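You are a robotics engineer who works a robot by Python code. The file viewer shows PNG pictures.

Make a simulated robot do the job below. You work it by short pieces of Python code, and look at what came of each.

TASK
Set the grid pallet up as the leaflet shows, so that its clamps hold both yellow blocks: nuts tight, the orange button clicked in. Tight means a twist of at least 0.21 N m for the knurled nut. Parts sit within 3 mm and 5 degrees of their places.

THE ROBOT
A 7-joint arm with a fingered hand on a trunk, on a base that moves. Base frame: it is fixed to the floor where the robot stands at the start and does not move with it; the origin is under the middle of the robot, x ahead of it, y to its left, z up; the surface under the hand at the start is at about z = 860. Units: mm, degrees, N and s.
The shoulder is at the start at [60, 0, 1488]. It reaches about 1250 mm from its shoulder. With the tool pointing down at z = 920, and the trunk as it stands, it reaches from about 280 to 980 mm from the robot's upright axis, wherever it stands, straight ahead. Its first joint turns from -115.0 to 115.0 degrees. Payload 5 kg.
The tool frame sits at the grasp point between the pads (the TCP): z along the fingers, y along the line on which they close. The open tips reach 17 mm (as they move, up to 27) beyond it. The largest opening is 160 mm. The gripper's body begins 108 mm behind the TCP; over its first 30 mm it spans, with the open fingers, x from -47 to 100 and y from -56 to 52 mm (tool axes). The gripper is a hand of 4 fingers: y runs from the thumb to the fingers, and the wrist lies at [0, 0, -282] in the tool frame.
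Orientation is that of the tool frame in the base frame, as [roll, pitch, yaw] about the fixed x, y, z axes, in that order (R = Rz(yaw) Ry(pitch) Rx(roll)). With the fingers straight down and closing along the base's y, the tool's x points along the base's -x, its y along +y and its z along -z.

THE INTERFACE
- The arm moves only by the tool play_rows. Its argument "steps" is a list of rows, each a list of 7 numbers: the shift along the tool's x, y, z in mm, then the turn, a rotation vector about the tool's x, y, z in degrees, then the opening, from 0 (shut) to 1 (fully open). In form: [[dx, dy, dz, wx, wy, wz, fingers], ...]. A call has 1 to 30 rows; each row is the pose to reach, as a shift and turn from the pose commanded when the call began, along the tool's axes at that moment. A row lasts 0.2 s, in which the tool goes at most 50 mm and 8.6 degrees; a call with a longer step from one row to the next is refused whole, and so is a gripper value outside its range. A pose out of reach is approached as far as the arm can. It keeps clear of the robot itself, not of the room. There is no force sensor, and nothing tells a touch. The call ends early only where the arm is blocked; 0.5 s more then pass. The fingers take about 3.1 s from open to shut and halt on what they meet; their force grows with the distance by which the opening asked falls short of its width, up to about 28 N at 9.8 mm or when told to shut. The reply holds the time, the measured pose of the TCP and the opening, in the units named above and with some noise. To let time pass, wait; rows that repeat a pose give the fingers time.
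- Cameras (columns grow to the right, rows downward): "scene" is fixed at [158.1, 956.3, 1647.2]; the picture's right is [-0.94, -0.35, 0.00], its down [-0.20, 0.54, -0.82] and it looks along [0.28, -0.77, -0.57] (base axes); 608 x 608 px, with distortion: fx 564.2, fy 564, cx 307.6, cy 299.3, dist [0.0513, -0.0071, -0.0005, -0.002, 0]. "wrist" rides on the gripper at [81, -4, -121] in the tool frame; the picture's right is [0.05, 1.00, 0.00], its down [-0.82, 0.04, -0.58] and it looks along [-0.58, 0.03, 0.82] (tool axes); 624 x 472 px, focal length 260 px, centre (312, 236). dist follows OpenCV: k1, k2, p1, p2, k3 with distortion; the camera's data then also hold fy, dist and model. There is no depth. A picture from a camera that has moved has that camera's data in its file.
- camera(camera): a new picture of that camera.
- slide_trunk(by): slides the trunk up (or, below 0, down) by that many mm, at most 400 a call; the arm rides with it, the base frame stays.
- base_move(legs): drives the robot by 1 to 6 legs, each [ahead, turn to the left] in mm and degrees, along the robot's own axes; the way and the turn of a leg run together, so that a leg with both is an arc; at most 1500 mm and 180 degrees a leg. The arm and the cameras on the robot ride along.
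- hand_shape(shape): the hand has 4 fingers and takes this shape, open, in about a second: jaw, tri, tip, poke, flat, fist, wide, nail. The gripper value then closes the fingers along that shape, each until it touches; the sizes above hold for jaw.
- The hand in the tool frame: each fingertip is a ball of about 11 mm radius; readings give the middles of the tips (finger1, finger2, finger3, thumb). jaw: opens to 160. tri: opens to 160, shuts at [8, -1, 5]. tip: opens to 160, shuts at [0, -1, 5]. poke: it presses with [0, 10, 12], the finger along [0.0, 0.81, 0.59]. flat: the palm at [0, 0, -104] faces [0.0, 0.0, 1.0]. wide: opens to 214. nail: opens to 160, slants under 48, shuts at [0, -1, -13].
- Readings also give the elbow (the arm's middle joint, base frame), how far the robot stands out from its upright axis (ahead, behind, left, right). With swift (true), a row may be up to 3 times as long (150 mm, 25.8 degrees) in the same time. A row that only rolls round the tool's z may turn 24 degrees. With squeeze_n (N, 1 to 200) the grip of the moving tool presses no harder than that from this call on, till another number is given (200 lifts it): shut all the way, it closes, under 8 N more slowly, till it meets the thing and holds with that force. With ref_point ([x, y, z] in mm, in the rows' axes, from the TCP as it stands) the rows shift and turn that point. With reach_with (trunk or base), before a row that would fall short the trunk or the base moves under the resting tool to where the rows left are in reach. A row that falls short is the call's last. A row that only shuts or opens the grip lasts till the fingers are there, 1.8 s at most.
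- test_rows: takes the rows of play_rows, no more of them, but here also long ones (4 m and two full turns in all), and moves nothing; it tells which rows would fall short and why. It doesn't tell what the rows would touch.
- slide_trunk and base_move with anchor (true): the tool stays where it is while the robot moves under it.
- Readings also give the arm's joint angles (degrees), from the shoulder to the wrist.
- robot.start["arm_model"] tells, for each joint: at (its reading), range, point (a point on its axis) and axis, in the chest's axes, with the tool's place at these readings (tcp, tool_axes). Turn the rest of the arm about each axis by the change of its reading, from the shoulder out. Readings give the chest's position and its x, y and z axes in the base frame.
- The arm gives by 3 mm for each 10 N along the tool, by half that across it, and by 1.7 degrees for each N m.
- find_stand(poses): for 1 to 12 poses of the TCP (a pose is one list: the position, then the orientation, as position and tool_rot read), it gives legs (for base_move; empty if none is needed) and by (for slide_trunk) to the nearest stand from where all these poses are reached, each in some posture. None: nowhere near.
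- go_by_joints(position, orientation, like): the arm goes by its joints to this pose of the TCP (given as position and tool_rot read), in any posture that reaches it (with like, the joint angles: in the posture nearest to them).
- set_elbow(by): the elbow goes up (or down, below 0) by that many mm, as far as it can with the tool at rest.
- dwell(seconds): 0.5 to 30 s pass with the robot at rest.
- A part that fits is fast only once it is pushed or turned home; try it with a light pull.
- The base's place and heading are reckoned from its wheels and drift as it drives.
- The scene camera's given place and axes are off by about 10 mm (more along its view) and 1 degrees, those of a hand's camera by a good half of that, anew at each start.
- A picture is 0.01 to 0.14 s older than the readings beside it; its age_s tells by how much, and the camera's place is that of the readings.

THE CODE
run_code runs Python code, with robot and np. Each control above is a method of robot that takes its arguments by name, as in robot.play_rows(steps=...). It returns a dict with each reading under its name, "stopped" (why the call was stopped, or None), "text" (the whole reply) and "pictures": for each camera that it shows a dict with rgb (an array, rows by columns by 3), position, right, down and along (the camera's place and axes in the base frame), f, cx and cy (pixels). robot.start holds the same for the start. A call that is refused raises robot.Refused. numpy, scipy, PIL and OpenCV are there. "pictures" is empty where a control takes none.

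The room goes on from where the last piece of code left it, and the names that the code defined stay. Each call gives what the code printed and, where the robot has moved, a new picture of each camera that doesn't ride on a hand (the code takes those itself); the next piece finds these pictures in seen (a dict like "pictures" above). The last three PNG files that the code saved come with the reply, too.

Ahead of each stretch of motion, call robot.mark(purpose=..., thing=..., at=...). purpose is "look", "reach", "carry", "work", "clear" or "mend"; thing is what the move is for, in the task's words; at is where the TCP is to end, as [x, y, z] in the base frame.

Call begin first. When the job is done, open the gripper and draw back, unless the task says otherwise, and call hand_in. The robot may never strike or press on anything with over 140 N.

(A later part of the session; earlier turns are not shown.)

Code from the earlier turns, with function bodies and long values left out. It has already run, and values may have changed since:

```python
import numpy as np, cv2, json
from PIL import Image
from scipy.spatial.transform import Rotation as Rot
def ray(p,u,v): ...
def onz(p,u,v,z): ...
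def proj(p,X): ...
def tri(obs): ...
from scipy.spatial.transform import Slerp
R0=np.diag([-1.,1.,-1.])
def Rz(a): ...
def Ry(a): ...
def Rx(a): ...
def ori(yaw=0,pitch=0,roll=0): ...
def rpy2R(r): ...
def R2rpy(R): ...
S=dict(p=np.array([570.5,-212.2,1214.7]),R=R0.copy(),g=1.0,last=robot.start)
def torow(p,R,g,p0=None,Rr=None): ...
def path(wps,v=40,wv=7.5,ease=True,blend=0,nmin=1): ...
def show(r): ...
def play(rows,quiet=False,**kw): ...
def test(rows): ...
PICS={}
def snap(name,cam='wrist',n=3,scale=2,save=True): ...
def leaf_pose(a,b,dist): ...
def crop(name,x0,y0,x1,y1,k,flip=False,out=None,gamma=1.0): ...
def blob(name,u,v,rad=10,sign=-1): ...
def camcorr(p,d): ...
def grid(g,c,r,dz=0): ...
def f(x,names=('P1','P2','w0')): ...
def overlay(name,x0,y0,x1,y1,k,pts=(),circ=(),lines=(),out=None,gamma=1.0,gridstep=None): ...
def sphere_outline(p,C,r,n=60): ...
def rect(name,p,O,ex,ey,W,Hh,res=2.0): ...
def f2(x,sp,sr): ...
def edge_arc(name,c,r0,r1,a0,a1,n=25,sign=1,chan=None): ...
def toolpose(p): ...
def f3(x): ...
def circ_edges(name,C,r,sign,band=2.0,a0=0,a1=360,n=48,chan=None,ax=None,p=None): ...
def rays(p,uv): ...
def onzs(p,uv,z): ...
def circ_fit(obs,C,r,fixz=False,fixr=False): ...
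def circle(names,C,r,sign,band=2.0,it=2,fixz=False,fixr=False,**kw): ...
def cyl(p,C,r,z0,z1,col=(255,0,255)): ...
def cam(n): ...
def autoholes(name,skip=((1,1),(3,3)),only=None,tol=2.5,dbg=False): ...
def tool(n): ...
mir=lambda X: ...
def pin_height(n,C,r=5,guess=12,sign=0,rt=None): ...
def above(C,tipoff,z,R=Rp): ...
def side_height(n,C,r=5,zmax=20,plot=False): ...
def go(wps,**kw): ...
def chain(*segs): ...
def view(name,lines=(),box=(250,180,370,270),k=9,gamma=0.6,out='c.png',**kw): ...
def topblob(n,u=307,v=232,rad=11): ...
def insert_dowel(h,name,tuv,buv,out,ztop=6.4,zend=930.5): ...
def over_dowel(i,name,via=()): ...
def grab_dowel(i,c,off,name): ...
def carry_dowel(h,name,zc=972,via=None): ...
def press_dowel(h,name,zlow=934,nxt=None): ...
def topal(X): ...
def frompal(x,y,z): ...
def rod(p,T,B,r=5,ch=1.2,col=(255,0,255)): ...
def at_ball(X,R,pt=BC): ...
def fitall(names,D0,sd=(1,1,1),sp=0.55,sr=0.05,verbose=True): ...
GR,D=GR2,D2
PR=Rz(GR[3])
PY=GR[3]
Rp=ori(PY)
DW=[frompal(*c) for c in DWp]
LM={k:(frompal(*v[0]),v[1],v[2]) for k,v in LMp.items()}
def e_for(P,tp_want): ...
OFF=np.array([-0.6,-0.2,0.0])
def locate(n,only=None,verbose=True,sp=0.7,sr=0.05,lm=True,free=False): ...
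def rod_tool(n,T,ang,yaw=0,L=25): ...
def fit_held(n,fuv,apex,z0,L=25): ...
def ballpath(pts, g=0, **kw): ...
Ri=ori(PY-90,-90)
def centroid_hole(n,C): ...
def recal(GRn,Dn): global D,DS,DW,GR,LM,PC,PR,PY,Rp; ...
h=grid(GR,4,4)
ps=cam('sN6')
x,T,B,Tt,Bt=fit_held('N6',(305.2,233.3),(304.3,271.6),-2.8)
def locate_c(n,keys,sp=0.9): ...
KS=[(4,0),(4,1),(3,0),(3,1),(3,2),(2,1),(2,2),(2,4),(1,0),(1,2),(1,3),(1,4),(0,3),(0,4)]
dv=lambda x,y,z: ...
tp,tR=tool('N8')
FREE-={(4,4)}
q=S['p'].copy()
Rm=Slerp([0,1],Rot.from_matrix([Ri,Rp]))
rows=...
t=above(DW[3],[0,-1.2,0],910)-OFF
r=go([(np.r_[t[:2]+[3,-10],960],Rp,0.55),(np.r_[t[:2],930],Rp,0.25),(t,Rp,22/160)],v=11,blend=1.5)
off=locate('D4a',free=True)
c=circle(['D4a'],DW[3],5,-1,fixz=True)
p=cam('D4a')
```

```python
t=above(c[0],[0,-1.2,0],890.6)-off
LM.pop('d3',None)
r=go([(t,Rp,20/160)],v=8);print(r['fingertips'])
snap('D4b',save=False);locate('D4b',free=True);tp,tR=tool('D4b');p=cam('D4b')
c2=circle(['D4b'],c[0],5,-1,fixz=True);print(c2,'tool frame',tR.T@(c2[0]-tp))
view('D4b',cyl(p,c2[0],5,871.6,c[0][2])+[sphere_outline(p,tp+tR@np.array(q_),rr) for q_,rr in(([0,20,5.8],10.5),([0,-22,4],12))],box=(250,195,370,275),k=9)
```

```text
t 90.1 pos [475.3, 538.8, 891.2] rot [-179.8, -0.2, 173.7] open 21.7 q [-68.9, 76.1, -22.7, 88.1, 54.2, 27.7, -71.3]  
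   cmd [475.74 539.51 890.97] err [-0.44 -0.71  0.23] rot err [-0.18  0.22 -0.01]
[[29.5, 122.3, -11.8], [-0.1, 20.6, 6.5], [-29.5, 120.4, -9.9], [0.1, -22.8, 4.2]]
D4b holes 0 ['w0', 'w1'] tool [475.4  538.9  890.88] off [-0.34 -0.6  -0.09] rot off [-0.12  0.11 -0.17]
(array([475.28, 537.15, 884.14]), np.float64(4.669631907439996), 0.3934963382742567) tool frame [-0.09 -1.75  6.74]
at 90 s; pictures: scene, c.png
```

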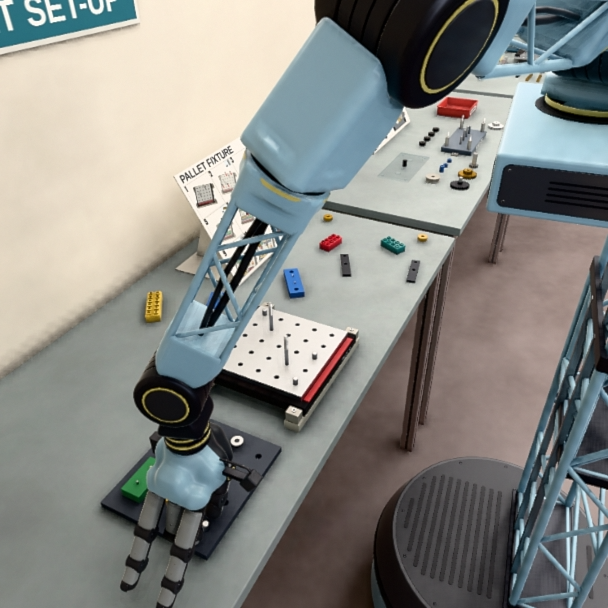

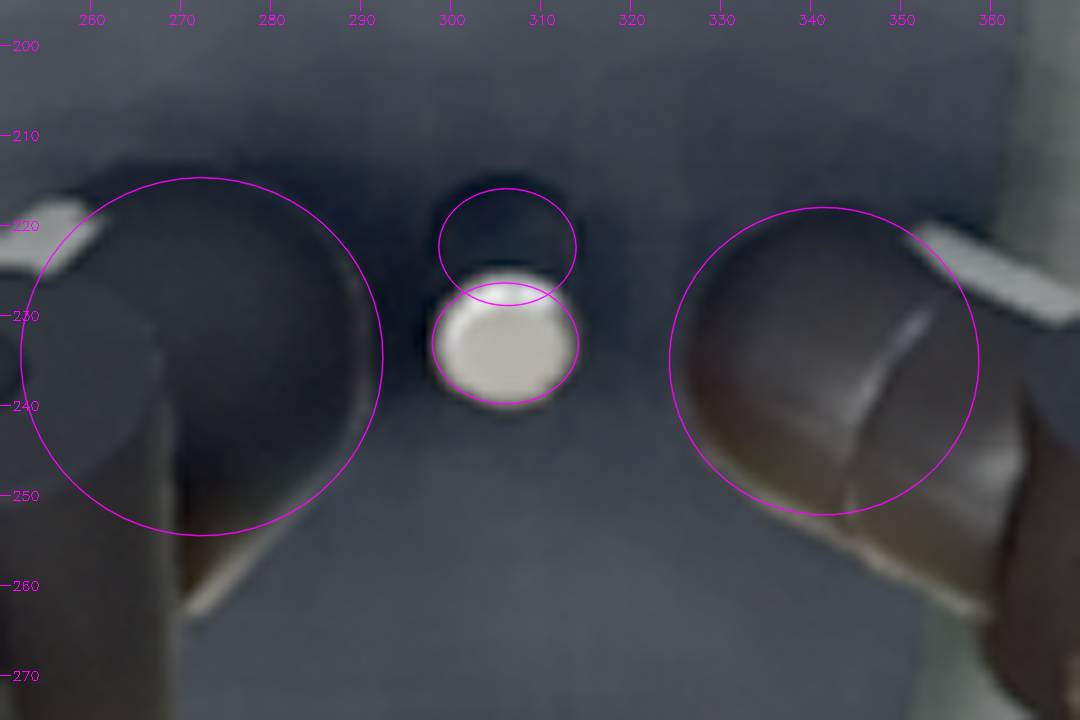

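```python
q=S['p']+dv(-0.5,-0.6,-1.1)
r=play([(q,Rp,18/160),(q,Rp,0)],squeeze_n=10)
snap('D4c',save=False)
h=grid(GR,2,4)
robot.mark(purpose='carry',thing='dowel',at=np.r_[h[:2],934].tolist())
r=play([(q+[0,0,3],Rp,0),(q+[0,0,8],Rp,0)]);snap('D4d',save=False);print(r['fingertips'])
view('D4c',box=(280,200,340,255),k=12,out='c0.png');view('D4d',box=(280,200,340,255),k=12)
```

```text
t 91.3 pos [474.7, 539.8, 890.6] rot [-179.8, -0.2, 173.7] open 13.8 q [-68.9, 76.2, -22.6, 88.1, 54.2, 27.5, -71.3]  
   cmd [475.18 538.97 889.87] err [-0.48  0.83  0.73] rot err [-0.18  0.22 -0.01]
t 92.9 pos [475.5, 538.0, 898.0] rot [-179.9, -0.2, 173.7] open 7.8 q [-68.9, 75.3, -22.6, 88.9, 53.9, 27.6, -71.3]  
   cmd [475.18 538.97 897.87] err [ 0.32 -0.97  0.13] rot err [-0.08  0.21 -0.01]
[[29.1, 94.9, 4.0], [-0.3, 12.0, 5.0], [-29.8, 95.0, 5.5], [-0.3, -15.2, 3.9]]
at 93 s; pictures: scene, c0.png, c.png
```

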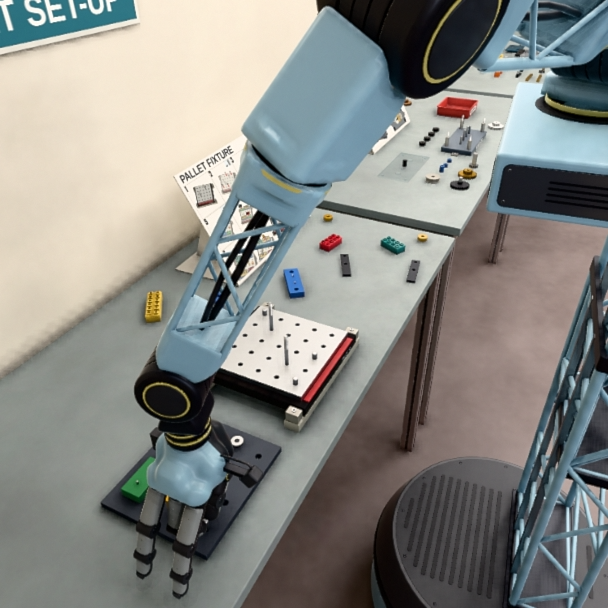

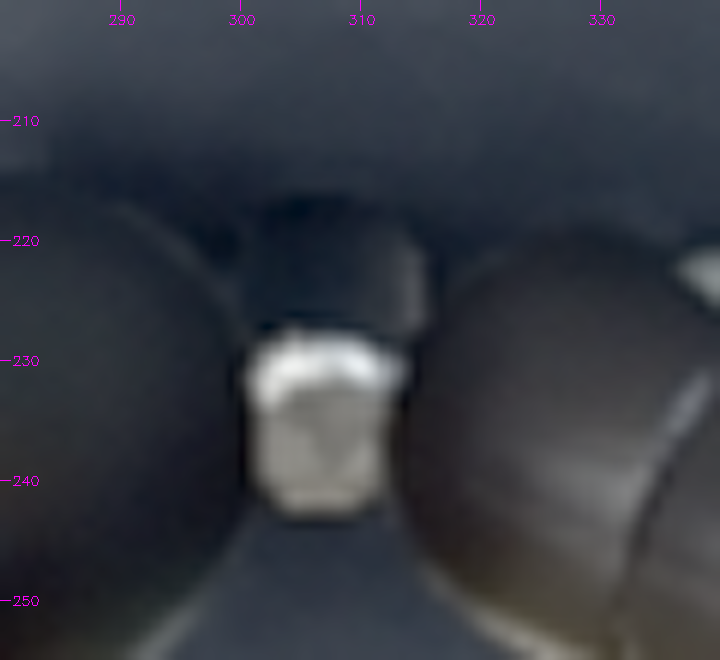

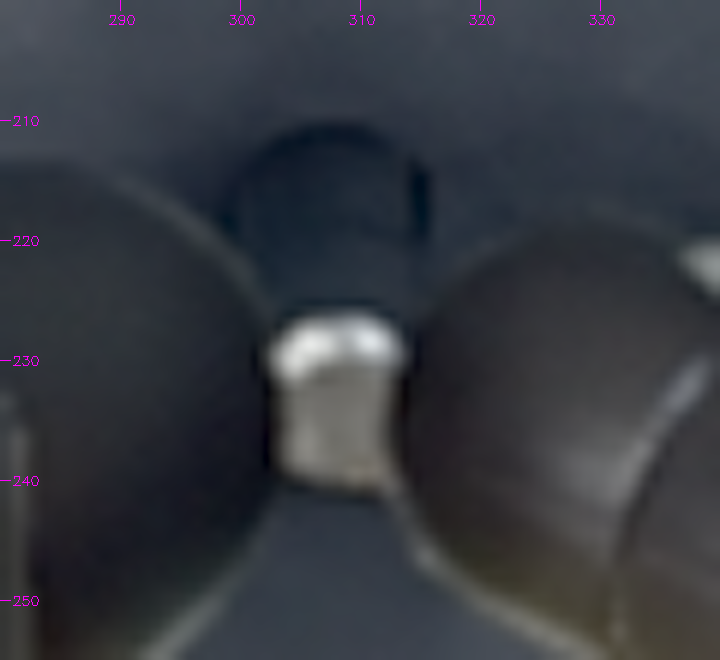

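```python
def carry_dowel(h,name,zc=974,via=None):
    p0=S['p'].copy();t=np.r_[h[:2]-OFF[:2]+[0,1],954]
    wp=[(np.r_[p0[:2],zc-10],Rp,0)]+([(np.array(v_,float),Rp,0) for v_ in via] if via else [])+[(np.r_[t[:2]+[0,0],zc-2],Rp,0),(t,Rp,0)]
    rows=chain(([(p0+[0,0,9],Rp,0)],None),(wp,dict(v=28,blend=0.8)))
    r=play(rows);print(r['fingertips'])
    snap(name,save=False);off=locate(name)
    view(name,cyl(cam(name),h,5,h[2],h[2]),box=(280,185,340,250),k=16,gamma=0.9)
carry_dowel(h,'D4e',via=[(590,230,977)])
snap('sD4e',cam='scene',n=12,save=False);overlay('sD4e',230,310,262,345,20,out='c0.png',gamma=0.7,gridstep=10)
```

```text
t 97.3 pos [597.4, 146.4, 954.4] rot [-179.8, -0.2, 173.7] open 0.0 q [-23.9, 62.0, -9.8, 111.7, 52.2, 11.1, -116.1]  
   cmd [598.08 147.88 954.  ] err [-0.68 -1.48  0.4 ] rot err [-0.18  0.22 -0.01]
[[30.7, 95.8, 3.1], [0.5, 7.7, 6.1], [-29.6, 96.7, 3.7], [0.2, -9.7, 4.5]]
D4e holes 13 [] tool [596.86 147.37 954.85] off [-1.22 -0.51  0.85] rot off [-0.15  0.15 -0.12]
at 97 s; pictures: scene, c.png, c0.png
```

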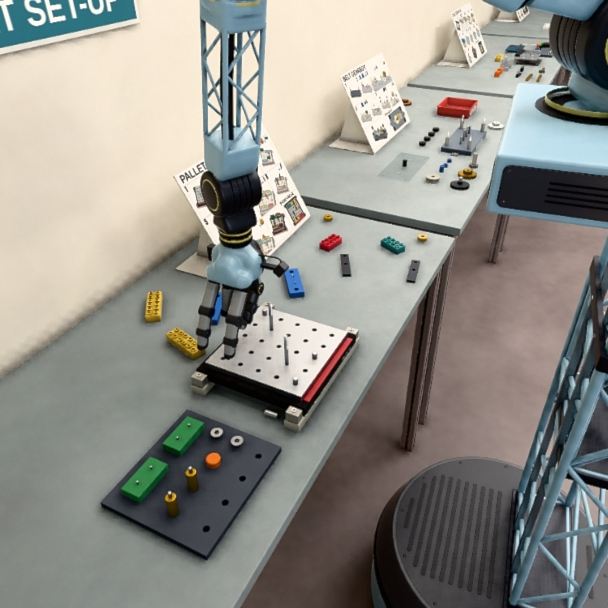

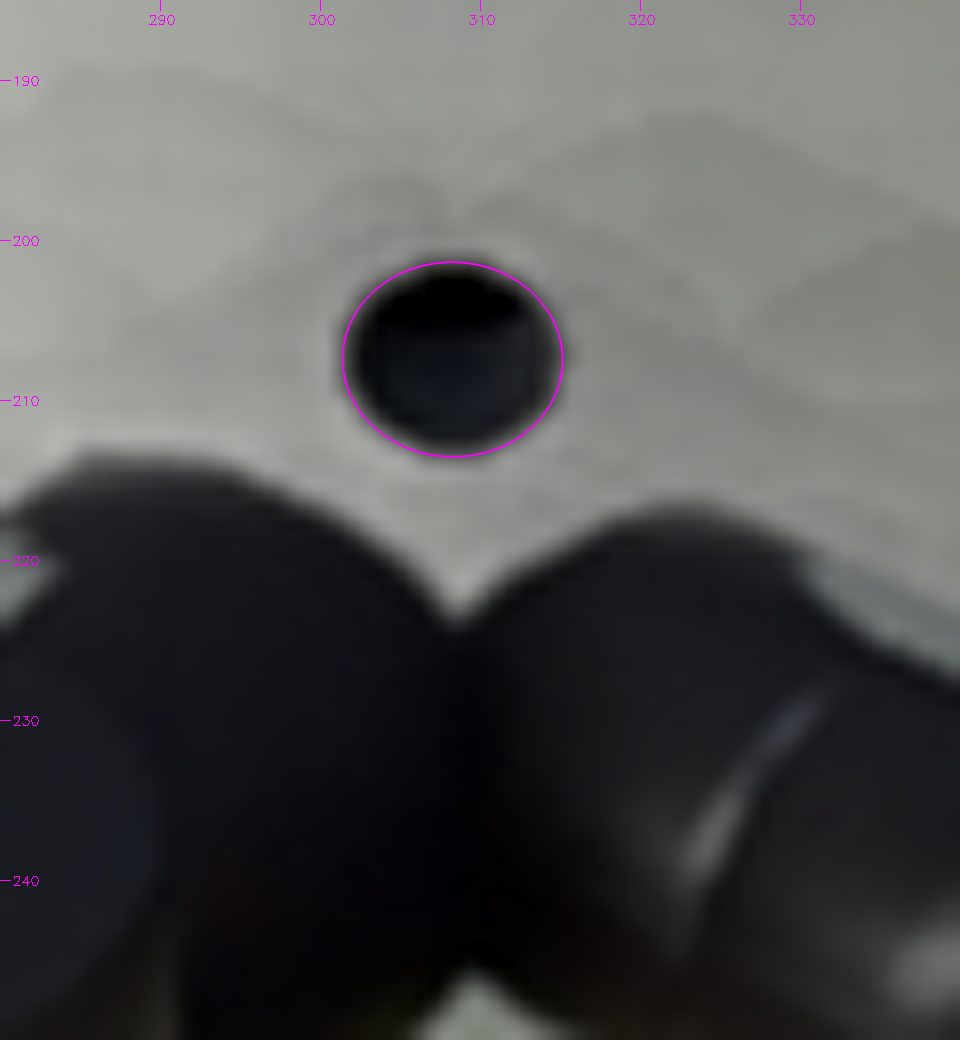

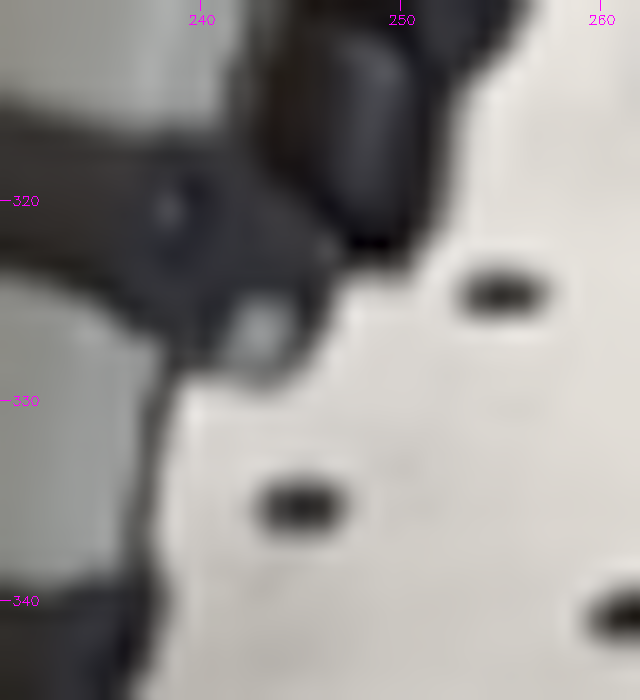

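```python
snap('sX',cam='scene',n=16,save=False);ps=cam('sX')
overlay('sX',235,380,315,450,14,out='c0.png',gamma=0.8,gridstep=10)
d=np.abs(PICS['sX']['avg']-PICS['sN6']['avg']).max(2)
Image.fromarray(np.clip(d[380:570,90:320]*4,0,255).astype(np.uint8)).resize((920,760)).save('c1.png')
Image.fromarray(PICS['D4e']['rgb']).resize((1248,944),Image.LANCZOS).save('c.png')
ZT=861.6
for uv in[(266,411.5),(277,415)]: print(topal(onz(ps,*uv,ZT+5)))
```

```text
[-41.6  126.43 -47.12]
[-64.25 124.95 -47.12]
at 97 s; pictures: c0.png, c1.png, c.png
```

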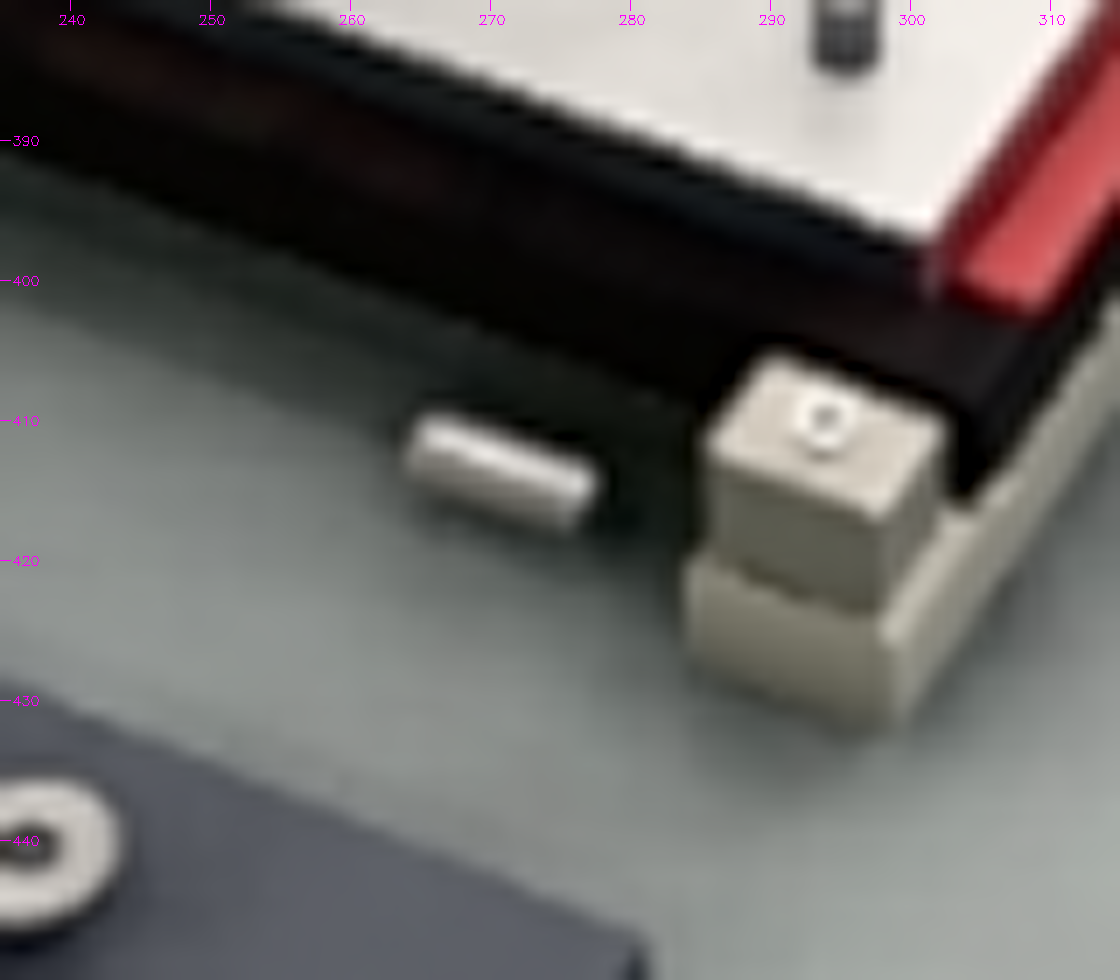

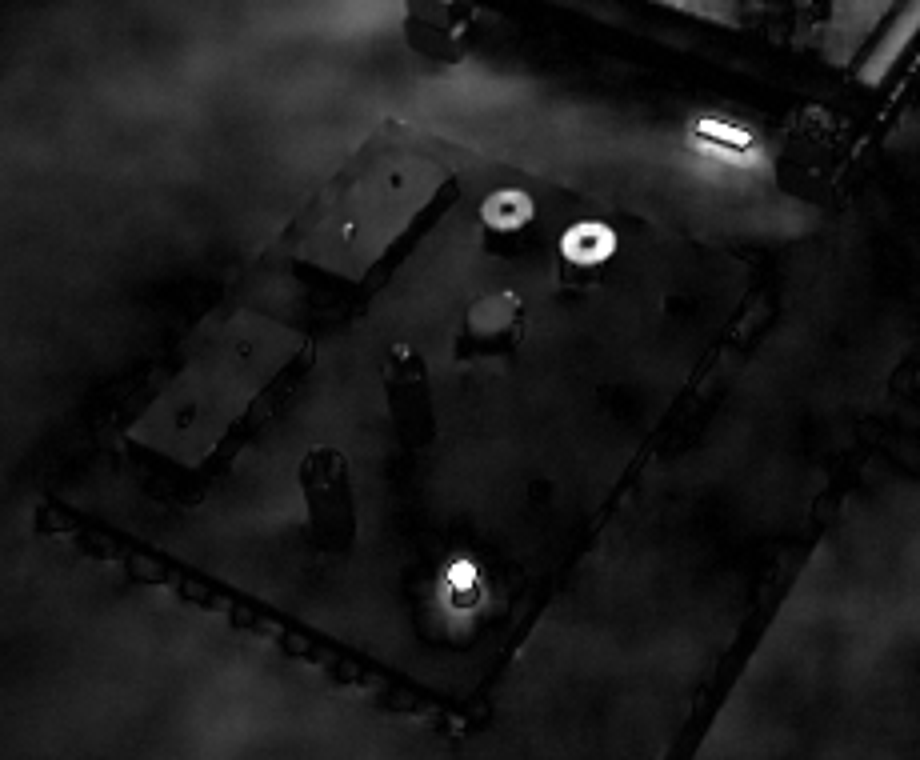

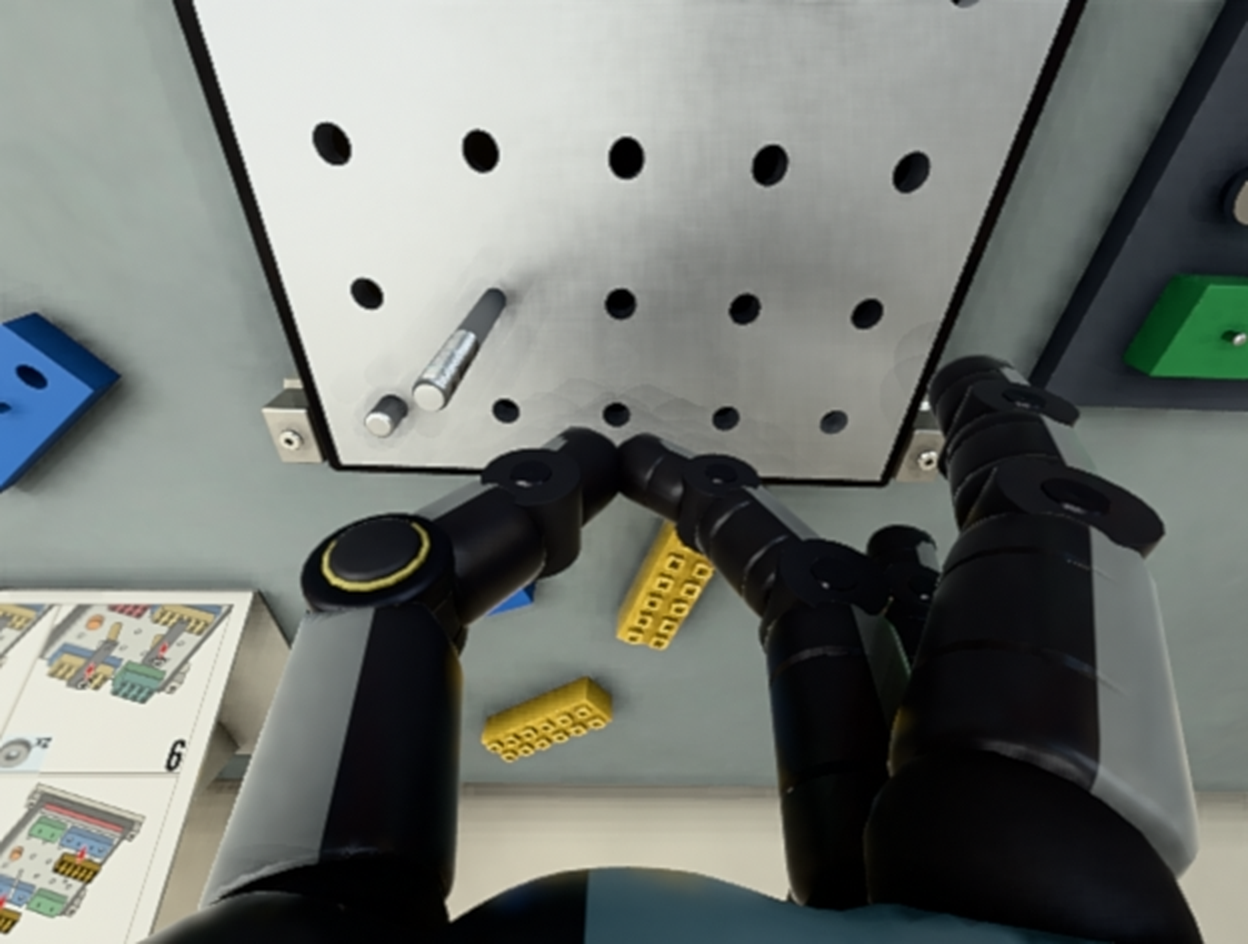

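```python
robot.mark(purpose='mend',thing='dowel',at=frompal(-53,130,-25).tolist())
r=go([(frompal(60,100,60),Rp,0.0),(frompal(-45,150,55),Rp,0.0)],v=30,blend=1.0)
r=robot.hand_shape(shape='poke');S['last']=r;S['g']=1.0;print(r['text'])
snap('K1',n=5);off=locate('K1')
```

```text
t 99.7 pos [489.2, 309.2, 969.8] rot [-179.8, -0.1, 173.7] open 0.0 q [-43.0, 59.6, -8.2, 116.4, 58.7, 8.3, -103.1]  
   cmd [489.68 309.48 968.72] err [-0.48 -0.28  1.08] rot err [-0.19  0.12 -0.01]
time: 101.3
position: [489.4, 309.2, 969.9]
tool_rot: [-179.9, -0.2, 173.7]
opening: 0.0
shape: poke
fingertips: [[29.9, 12.5, -35.1], [0.0, 14.2, -36.8], [-29.8, 12.2, -35.5], [-0.3, 3.2, 3.5]]
joint angles: [-43.0, 59.6, -8.2, 116.4, 58.7, 8.4, -103.1]
elbow: [397.5, 305.8, 1705.9]
trunk travel left (down, up): [-843.0, 147.0]
robot x, y, heading: [2.1, -1.0, 0.1]
stands out: [549.0, 310.0, 400.0, 350.0]
chest position: [-0.4, 0.1, 1488.9]
chest axes: [[1.0, 0.0, -0.0001], [0.0, 1.0, -0.0002], [0.0001, 0.0002, 1.0]]
K1 holes 13 [] tool [489.3  309.16 968.76] off [-0.38 -0.32  0.04] rot off [-0.11  0.09 -0.16]
at 101 s; pictures: scene, K1.png
```

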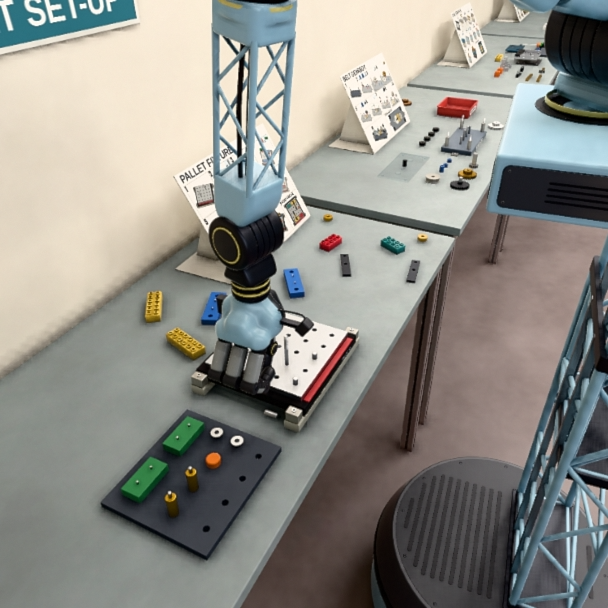

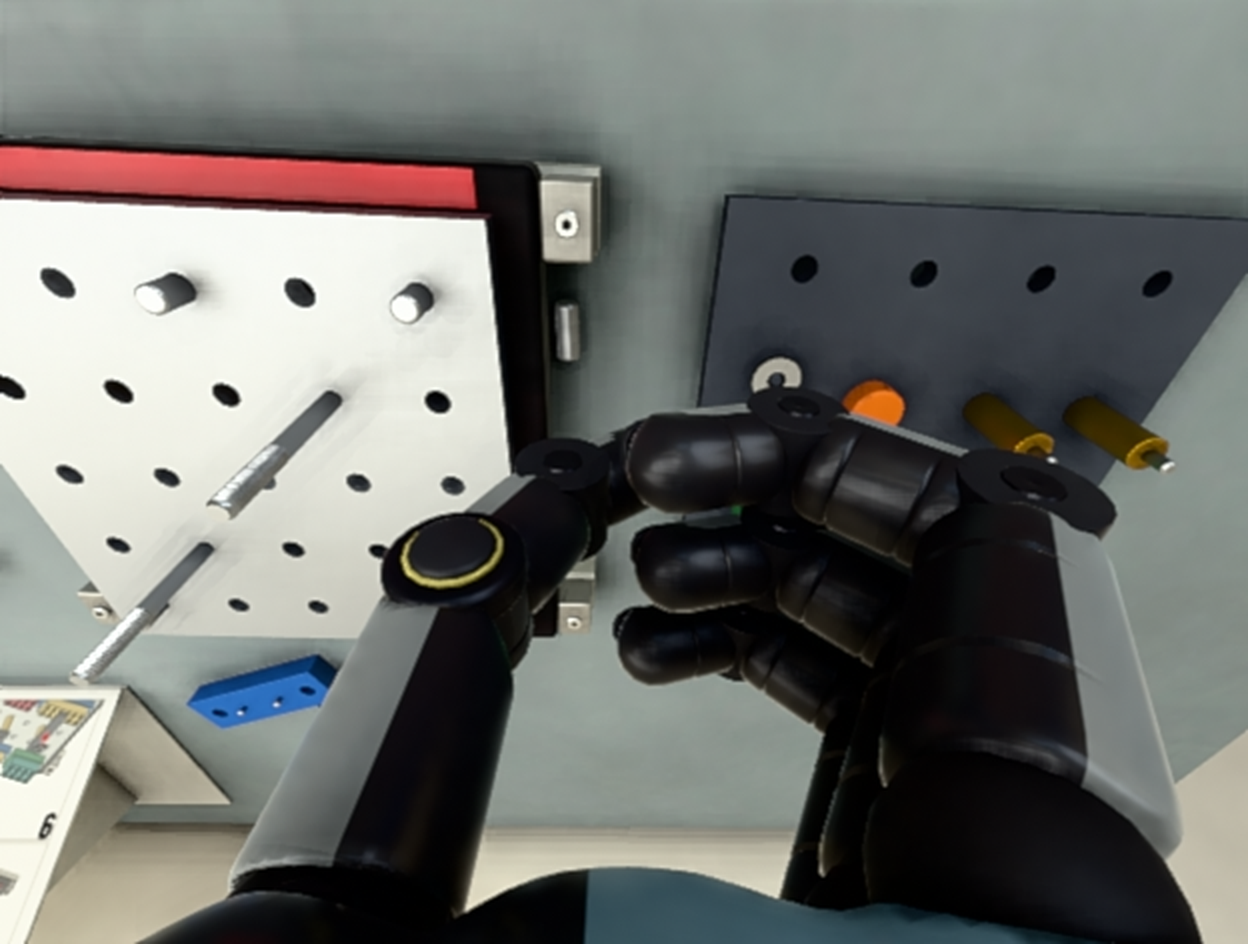

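```python
p=cam('K1');ps=cam('sX');HT=ZT-GR[2]
F=onz(p,283.4,152.0,ZT+5);Bk=onz(p,283.9,179.0,ZT+5);print(topal(F),topal(Bk),np.linalg.norm(F-Bk))
def box_lines(p,x0,x1,y0,y1,z0,z1,col=(0,255,0)):
    L=[]
    for z in(z0,z1): L.append((proj(p,[frompal(x,y,z) for x,y in((x0,y0),(x1,y0),(x1,y1),(x0,y1),(x0,y0))]),col))
    for x in(x0,x1):
        for y in(y0,y1): L.append((proj(p,[frompal(x,y,z0),frompal(x,y,z1)]),col))
    return L
overlay('K1',240,70,380,200,8,lines=rod(p,F,Bk)+box_lines(p,-120,120,-120,120,-32,-12),gamma=0.45,gridstep=10,out='c.png')
overlay('sX',235,380,315,450,12,lines=rod(ps,F,Bk)+box_lines(ps,-120,120,-120,120,-32,-12),gamma=0.5,out='c0.png')
p7=cam('N7');overlay('N7',200,280,420,430,5,lines=box_lines(p7,-120,120,-120,120,-32,-12),gamma=0.45,out='c1.png')
for uv in[(730,197),(697,405)]: print('tray edge',topal(onz(p,uv[0]/2,uv[1]/2,871.6)))
for uv in[(543,178),(595,180),(593,262),(547,262)]: print('clamp',topal(onz(p,uv[0]/2,uv[1]/2,GR[2]-13)))
```

```text
[-65.51 126.35 -47.12] [-40.63 126.29 -47.12] 24.871583206228806
tray edge [-110.25  190.01  -42.12]
tray edge [-21.26 188.19 -42.12]
clamp [-116.47  122.52  -13.  ]
clamp [-116.59  139.45  -13.  ]
clamp [-91.09 139.   -13.  ]
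clamp [-90.44 122.71 -13.  ]
at 101 s; pictures: c.png, c0.png, c1.png
```

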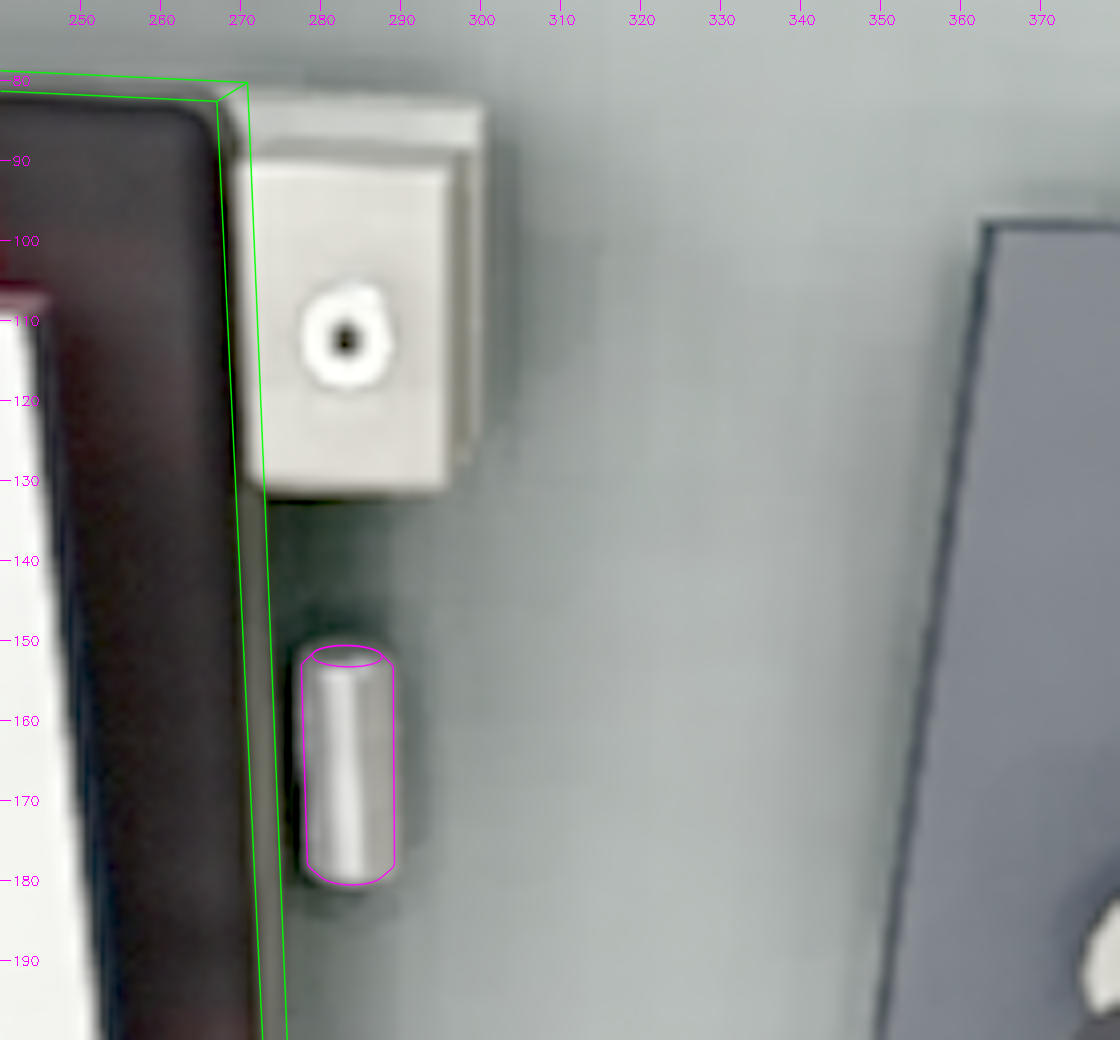

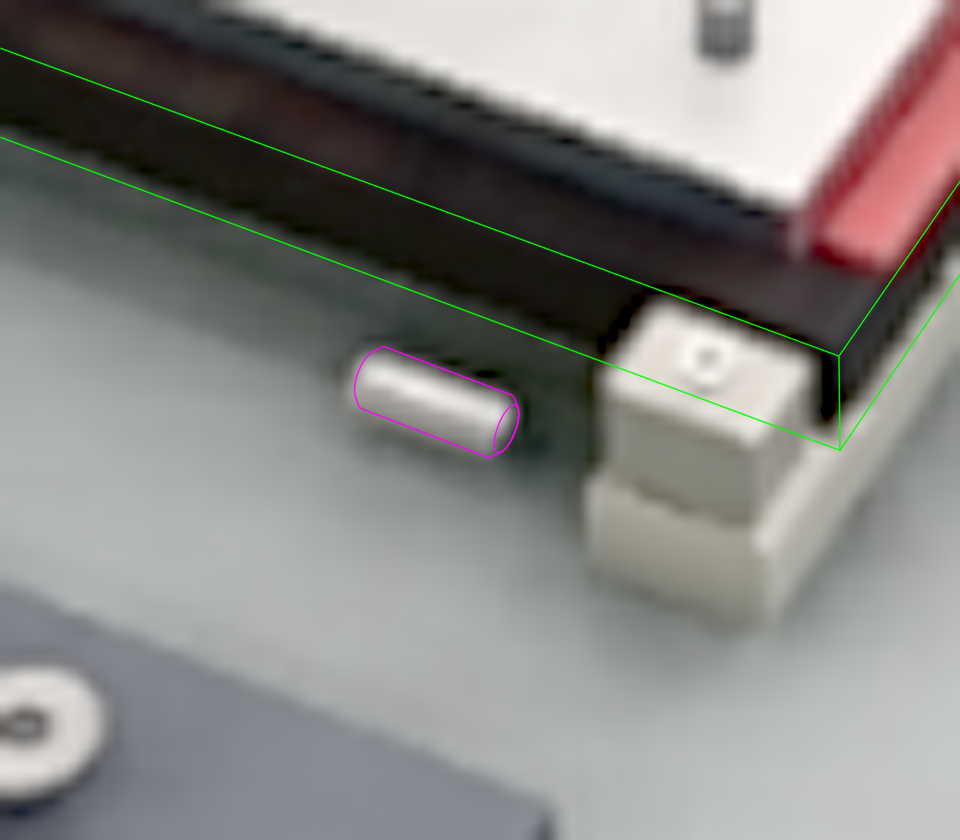

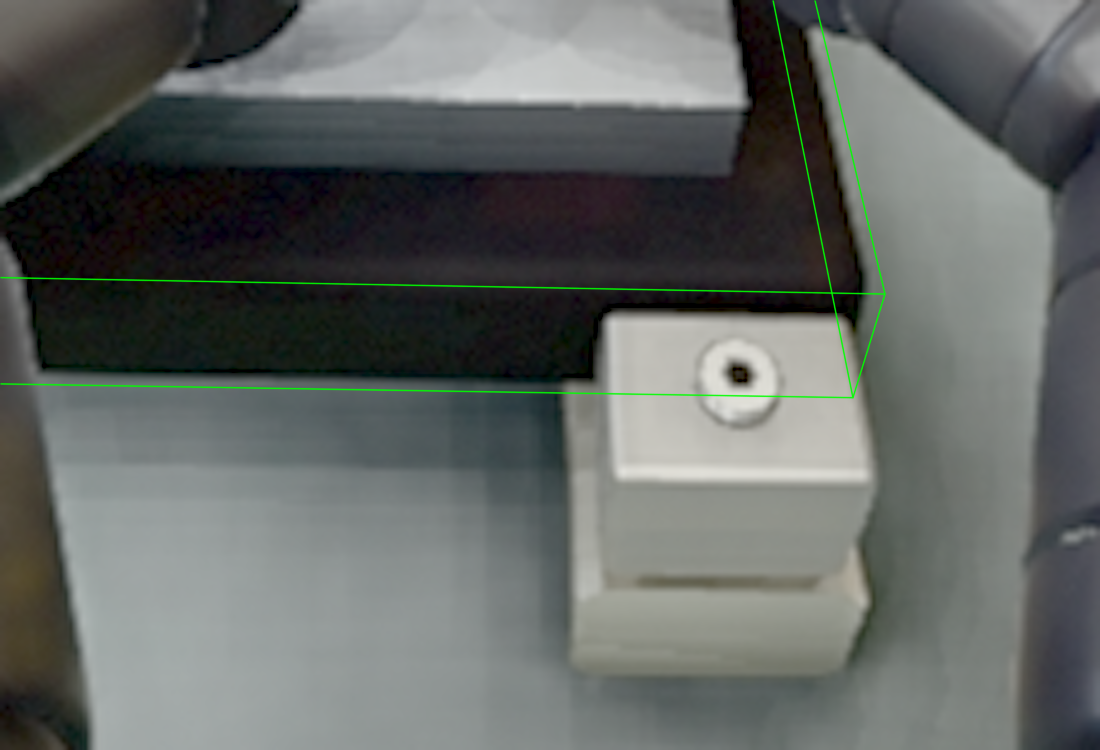

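```python
TC=np.array([0,3.2,3.5])
def tab(x,y,hh): return frompal(x,y,ZT-GR[2]+hh)
def Rpad(yaw,lean): return Rz(PY)@Rx(-lean)@Rz(yaw)@R0
for sgn in(1,-1):
    Rq=Rpad(180*sgn,28)
    wps=[(tab(-50,160,135),Rpad(sgn*20,0)),(tab(-53,160,135),Rpad(sgn*100,5)),(tab(-53,160,115),Rpad(sgn*170,22)),(tab(-53,150,70),Rq),(tab(-53,140,34),Rq)]
    rows=path([(at_ball(X,R,TC),R,1.0) for X,R in wps],v=22,wv=8,blend=0.7);print(sgn,len(rows));test(rows)
```

```text
1 27
every row is in reach
fingertips at the last pose, as now bent (base frame): [[511.0, 307.0, 935.0], [481.0, 309.0, 937.0], [451.0, 313.0, 934.0], [480.0, 300.0, 895.0]]
-1 27
every row is in reach
fingertips at the last pose, as now bent (base frame): [[511.0, 307.0, 935.0], [481.0, 309.0, 937.0], [451.0, 313.0, 934.0], [480.0, 300.0, 895.0]]
at 101 s; pictures: scene
```

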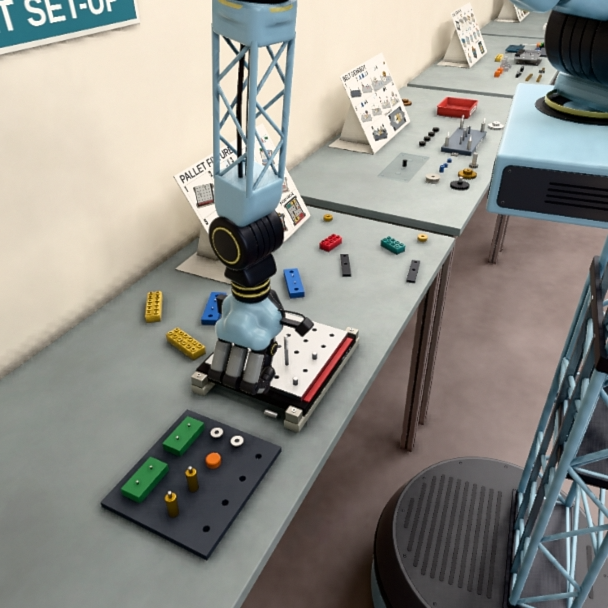

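```python
sgn=1;Rq=Rpad(180,28)
wps=[(tab(-50,160,125),Rpad(sgn*20,0)),(tab(-53,160,125),Rpad(sgn*100,5)),(tab(-53,160,110),Rpad(sgn*170,22)),(tab(-53,150,70),Rq),(tab(-53,140,34),Rq)]
rows=path([(at_ball(X,R,TC),R,1.0) for X,R in wps],v=22,wv=8,blend=0.7)
robot.mark(purpose='mend',thing='dowel',at=rows[-1][0].tolist())
r=play(rows);print(r['fingertips'],r['elbow'])
snap('K2',n=5);off=locate('K2');tp,tR=tool('K2');print('thumb',topal(tp+tR@TC)-[0,0,HT])
p=cam('K2');view('K2',rod(p,Bk,F)+[sphere_outline(p,tp+tR@TC,12)],box=(240,150,400,280),k=8,gamma=0.5)
```

```text
t 107.4 pos [480.0, 304.0, 896.4] rot [151.7, 0.0, -6.4] open 0.0 q [-29.0, 75.8, 19.8, 96.5, -57.0, 48.6, -172.4]  
   cmd [481.12 304.86 897.19] err [-1.12 -0.86 -0.79] rot err [-0.3   0.03 -0.11]
[[29.9, 14.6, -39.1], [-0.2, 14.6, -38.9], [-29.8, 14.3, -38.3], [-0.2, 0.2, 3.8]] [482.5, 251.8, 1571.0]
K2 holes 6 ['w0', 'w1'] tool [479.67 304.16 896.87] off [-1.45 -0.7  -0.32] rot off [-0.13  0.   -0.22]
thumb [-54.38 139.15  33.69]
at 107 s; pictures: scene, K2.png, c.png
```

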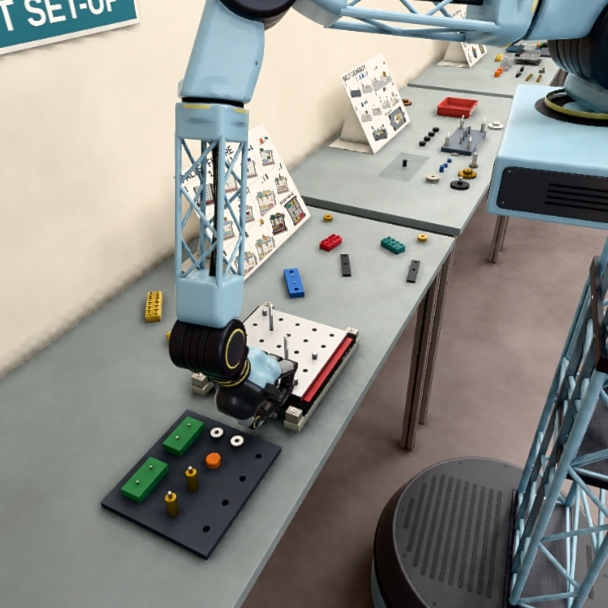

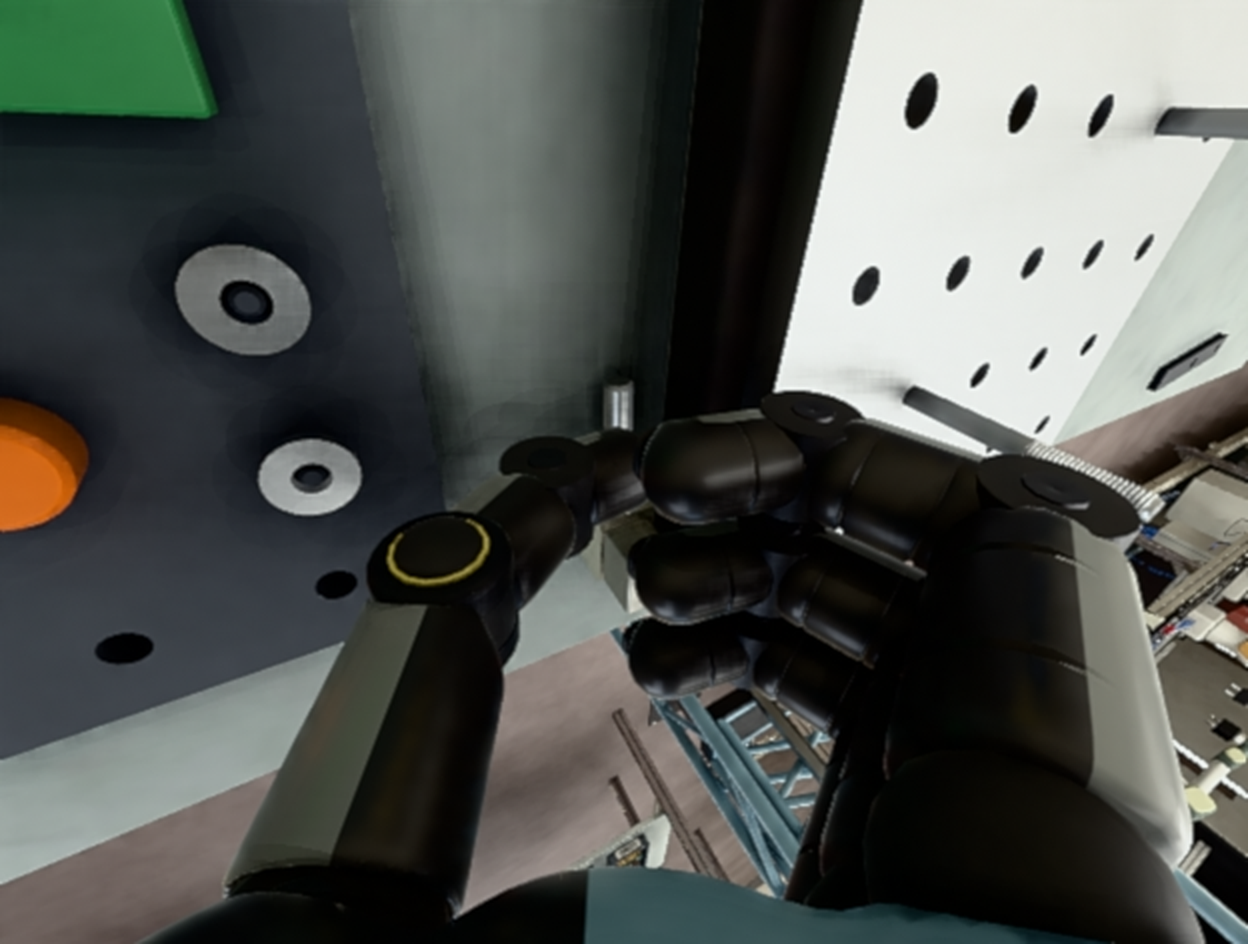

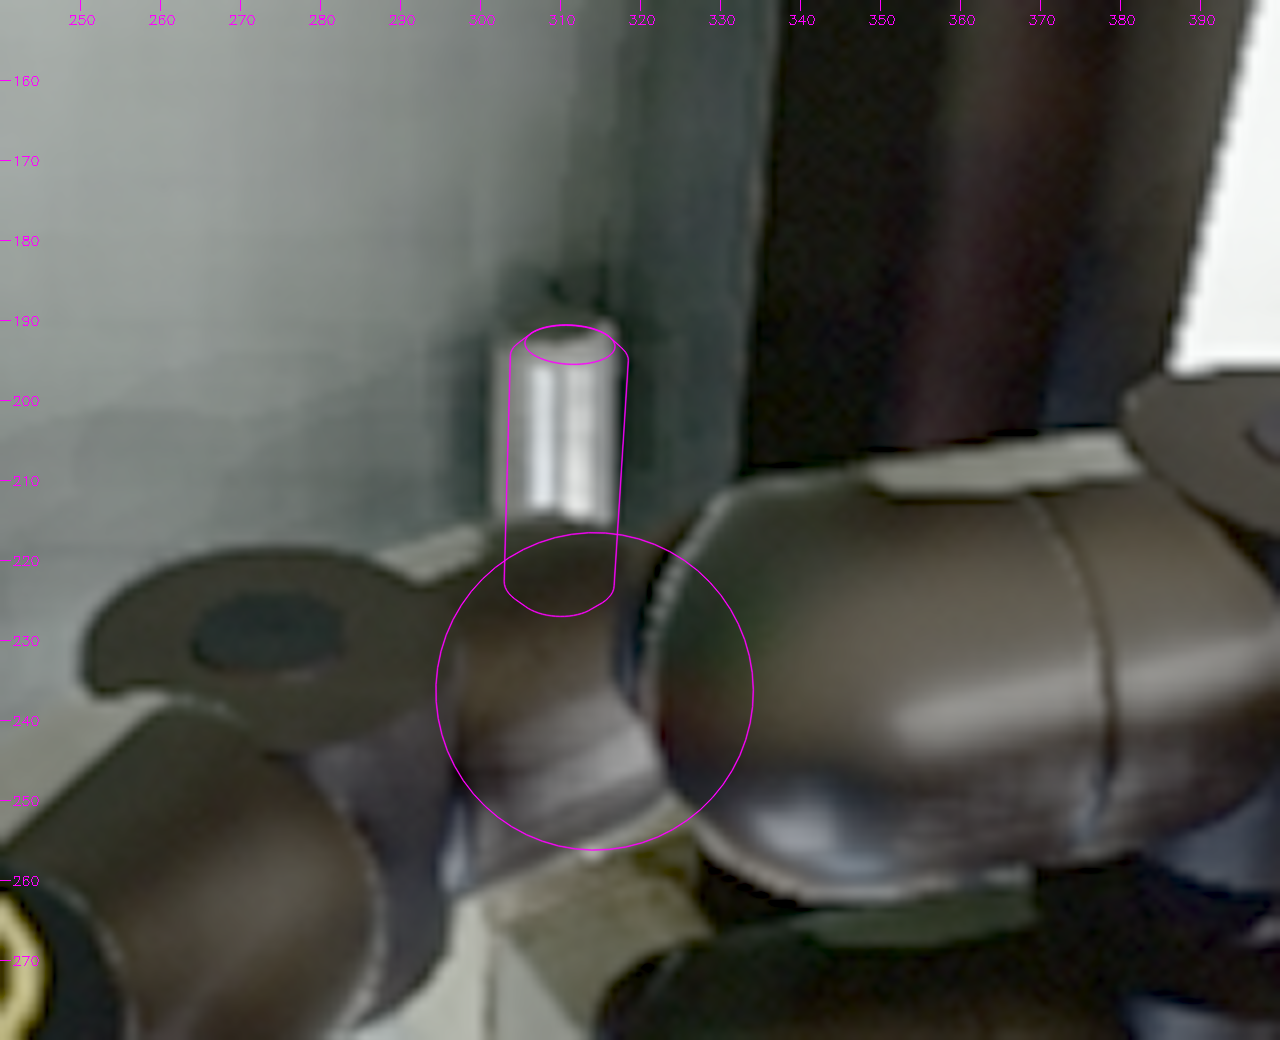

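```python
X,e_=tri([(cam('K1'),283.9,179.0),(cam('K2'),309.4,190.0)]);print('rear end',X,topal(X),e_)
def intool(u,v):
    p=camcorr(PICS['K2'],D);tp,tR=toolpose(PICS['K2']);o,d=ray(p,u,v);return tR.T@(o-tp),tR.T@d
for hw in(11,12.5,14):
    for nm,uv,ball in[('T2',(240,236.5),(-23.0,4)),('D3d',(254,236),(-16,4)),('N1',(217,240),(-22.5,-14.2)),('K1',(281,230),(3.2,3.5)),('K2',(273,229),(0.2,3.8))]:
        o,d=intool(*uv);J=o+d*(hw-o[0])/d[0];dy,dz=ball[0]-J[1],ball[1]-J[2];print(hw,nm,J,'len',np.hypot(dy,dz).round(1),'slant',np.degrees(np.arctan2(dy,dz)).round(0))
p=cam('K2')
for uv in[(337,150),(332.5,208),(349,5)]:
    o,d=ray(p,*uv);o=topal(o);d=PR.T@d;print('frame lower edge',o+d*(120-o[1])/d[1])
```

```text
rear end [492.48 285.17 863.83] [-39.55 126.15 -49.89] [0.1, 0.1]
11 T2 [ 11.   -36.34 -14.54] len 22.8 slant 36.0
11 D3d [ 11.   -29.25 -13.69] len 22.1 slant 37.0
11 N1 [ 11.   -47.12 -18.23] len 24.9 slant 81.0
11 K1 [ 11.   -15.72  -7.2 ] len 21.7 slant 61.0
11 K2 [ 11.   -20.15  -6.46] len 22.8 slant 63.0
12.5 T2 [ 12.5  -35.72 -16.65] len 24.3 slant 32.0
12.5 D3d [ 12.5  -28.76 -15.82] len 23.6 slant 33.0
12.5 N1 [ 12.5  -46.28 -20.28] len 24.5 slant 76.0
12.5 K1 [ 12.5  -15.48  -9.45] len 22.7 slant 55.0
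12.5 K2 [ 12.5  -19.84  -8.73] len 23.6 slant 58.0
14 T2 [ 14.   -35.09 -18.77] len 25.8 slant 28.0
14 D3d [ 14.   -28.26 -17.96] len 25.1 slant 29.0
14 N1 [ 14.   -45.45 -22.33] len 24.3 slant 71.0
14 K1 [ 14.   -15.25 -11.71] len 23.9 slant 50.0
14 K2 [ 14.   -19.52 -11.  ] len 24.7 slant 53.0
frame lower edge [ -7.91 120.   -30.71]
frame lower edge [-44.73 120.   -29.57]
frame lower edge [ 54.3  120.   -32.06]
at 107 s; pictures: none, as the robot has not moved
```

```python
TC=np.array([0,0.1,4.1]);ZT=859.0;HT=ZT-GR[2]
Rq=Rpad(180,24)
F=frompal(-64.5,126.2,-49.8);Bk=frompal(-39.55,126.15,-49.8)
def thumb_to(x,y,z,R=None): 
    R=Rq if R is None else R
    return (at_ball(frompal(x,y,z),R,TC)-off,R,1.0)
def kview(n,box=(250,160,370,270),k=9):
    global offk
    snap(n,n=4,save=False);offk=locate(n);tp,tR=tool(n);print('thumb',topal(tp+tR@TC),S['last']['fingertips'][3])
    p=cam(n);view(n,rod(p,Bk,F)+[sphere_outline(p,tp+tR@TC,12)],box=box,k=k,gamma=0.5)
r=go([thumb_to(-53,133.0,-24),thumb_to(-53,132.7,-30)],v=5)
kview('K3')
```

```text
t 108.5 pos [481.9, 294.8, 887.3] rot [155.9, 0.0, -6.4] open 0.0 q [-27.5, 75.0, 18.8, 99.5, -60.0, 42.6, -170.7]  
   cmd [481.47 295.61 887.74] err [ 0.43 -0.81 -0.44] rot err [-0.1   0.01 -0.11]
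K3 holes 7 ['w0', 'w1'] tool [481.24 294.47 887.93] off [-0.24 -1.14  0.19] rot off [-0.04  0.04 -0.13]
thumb [-51.75 132.39 -29.49] [-0.2, 0.2, 3.8]
at 109 s; pictures: scene, c.png
```

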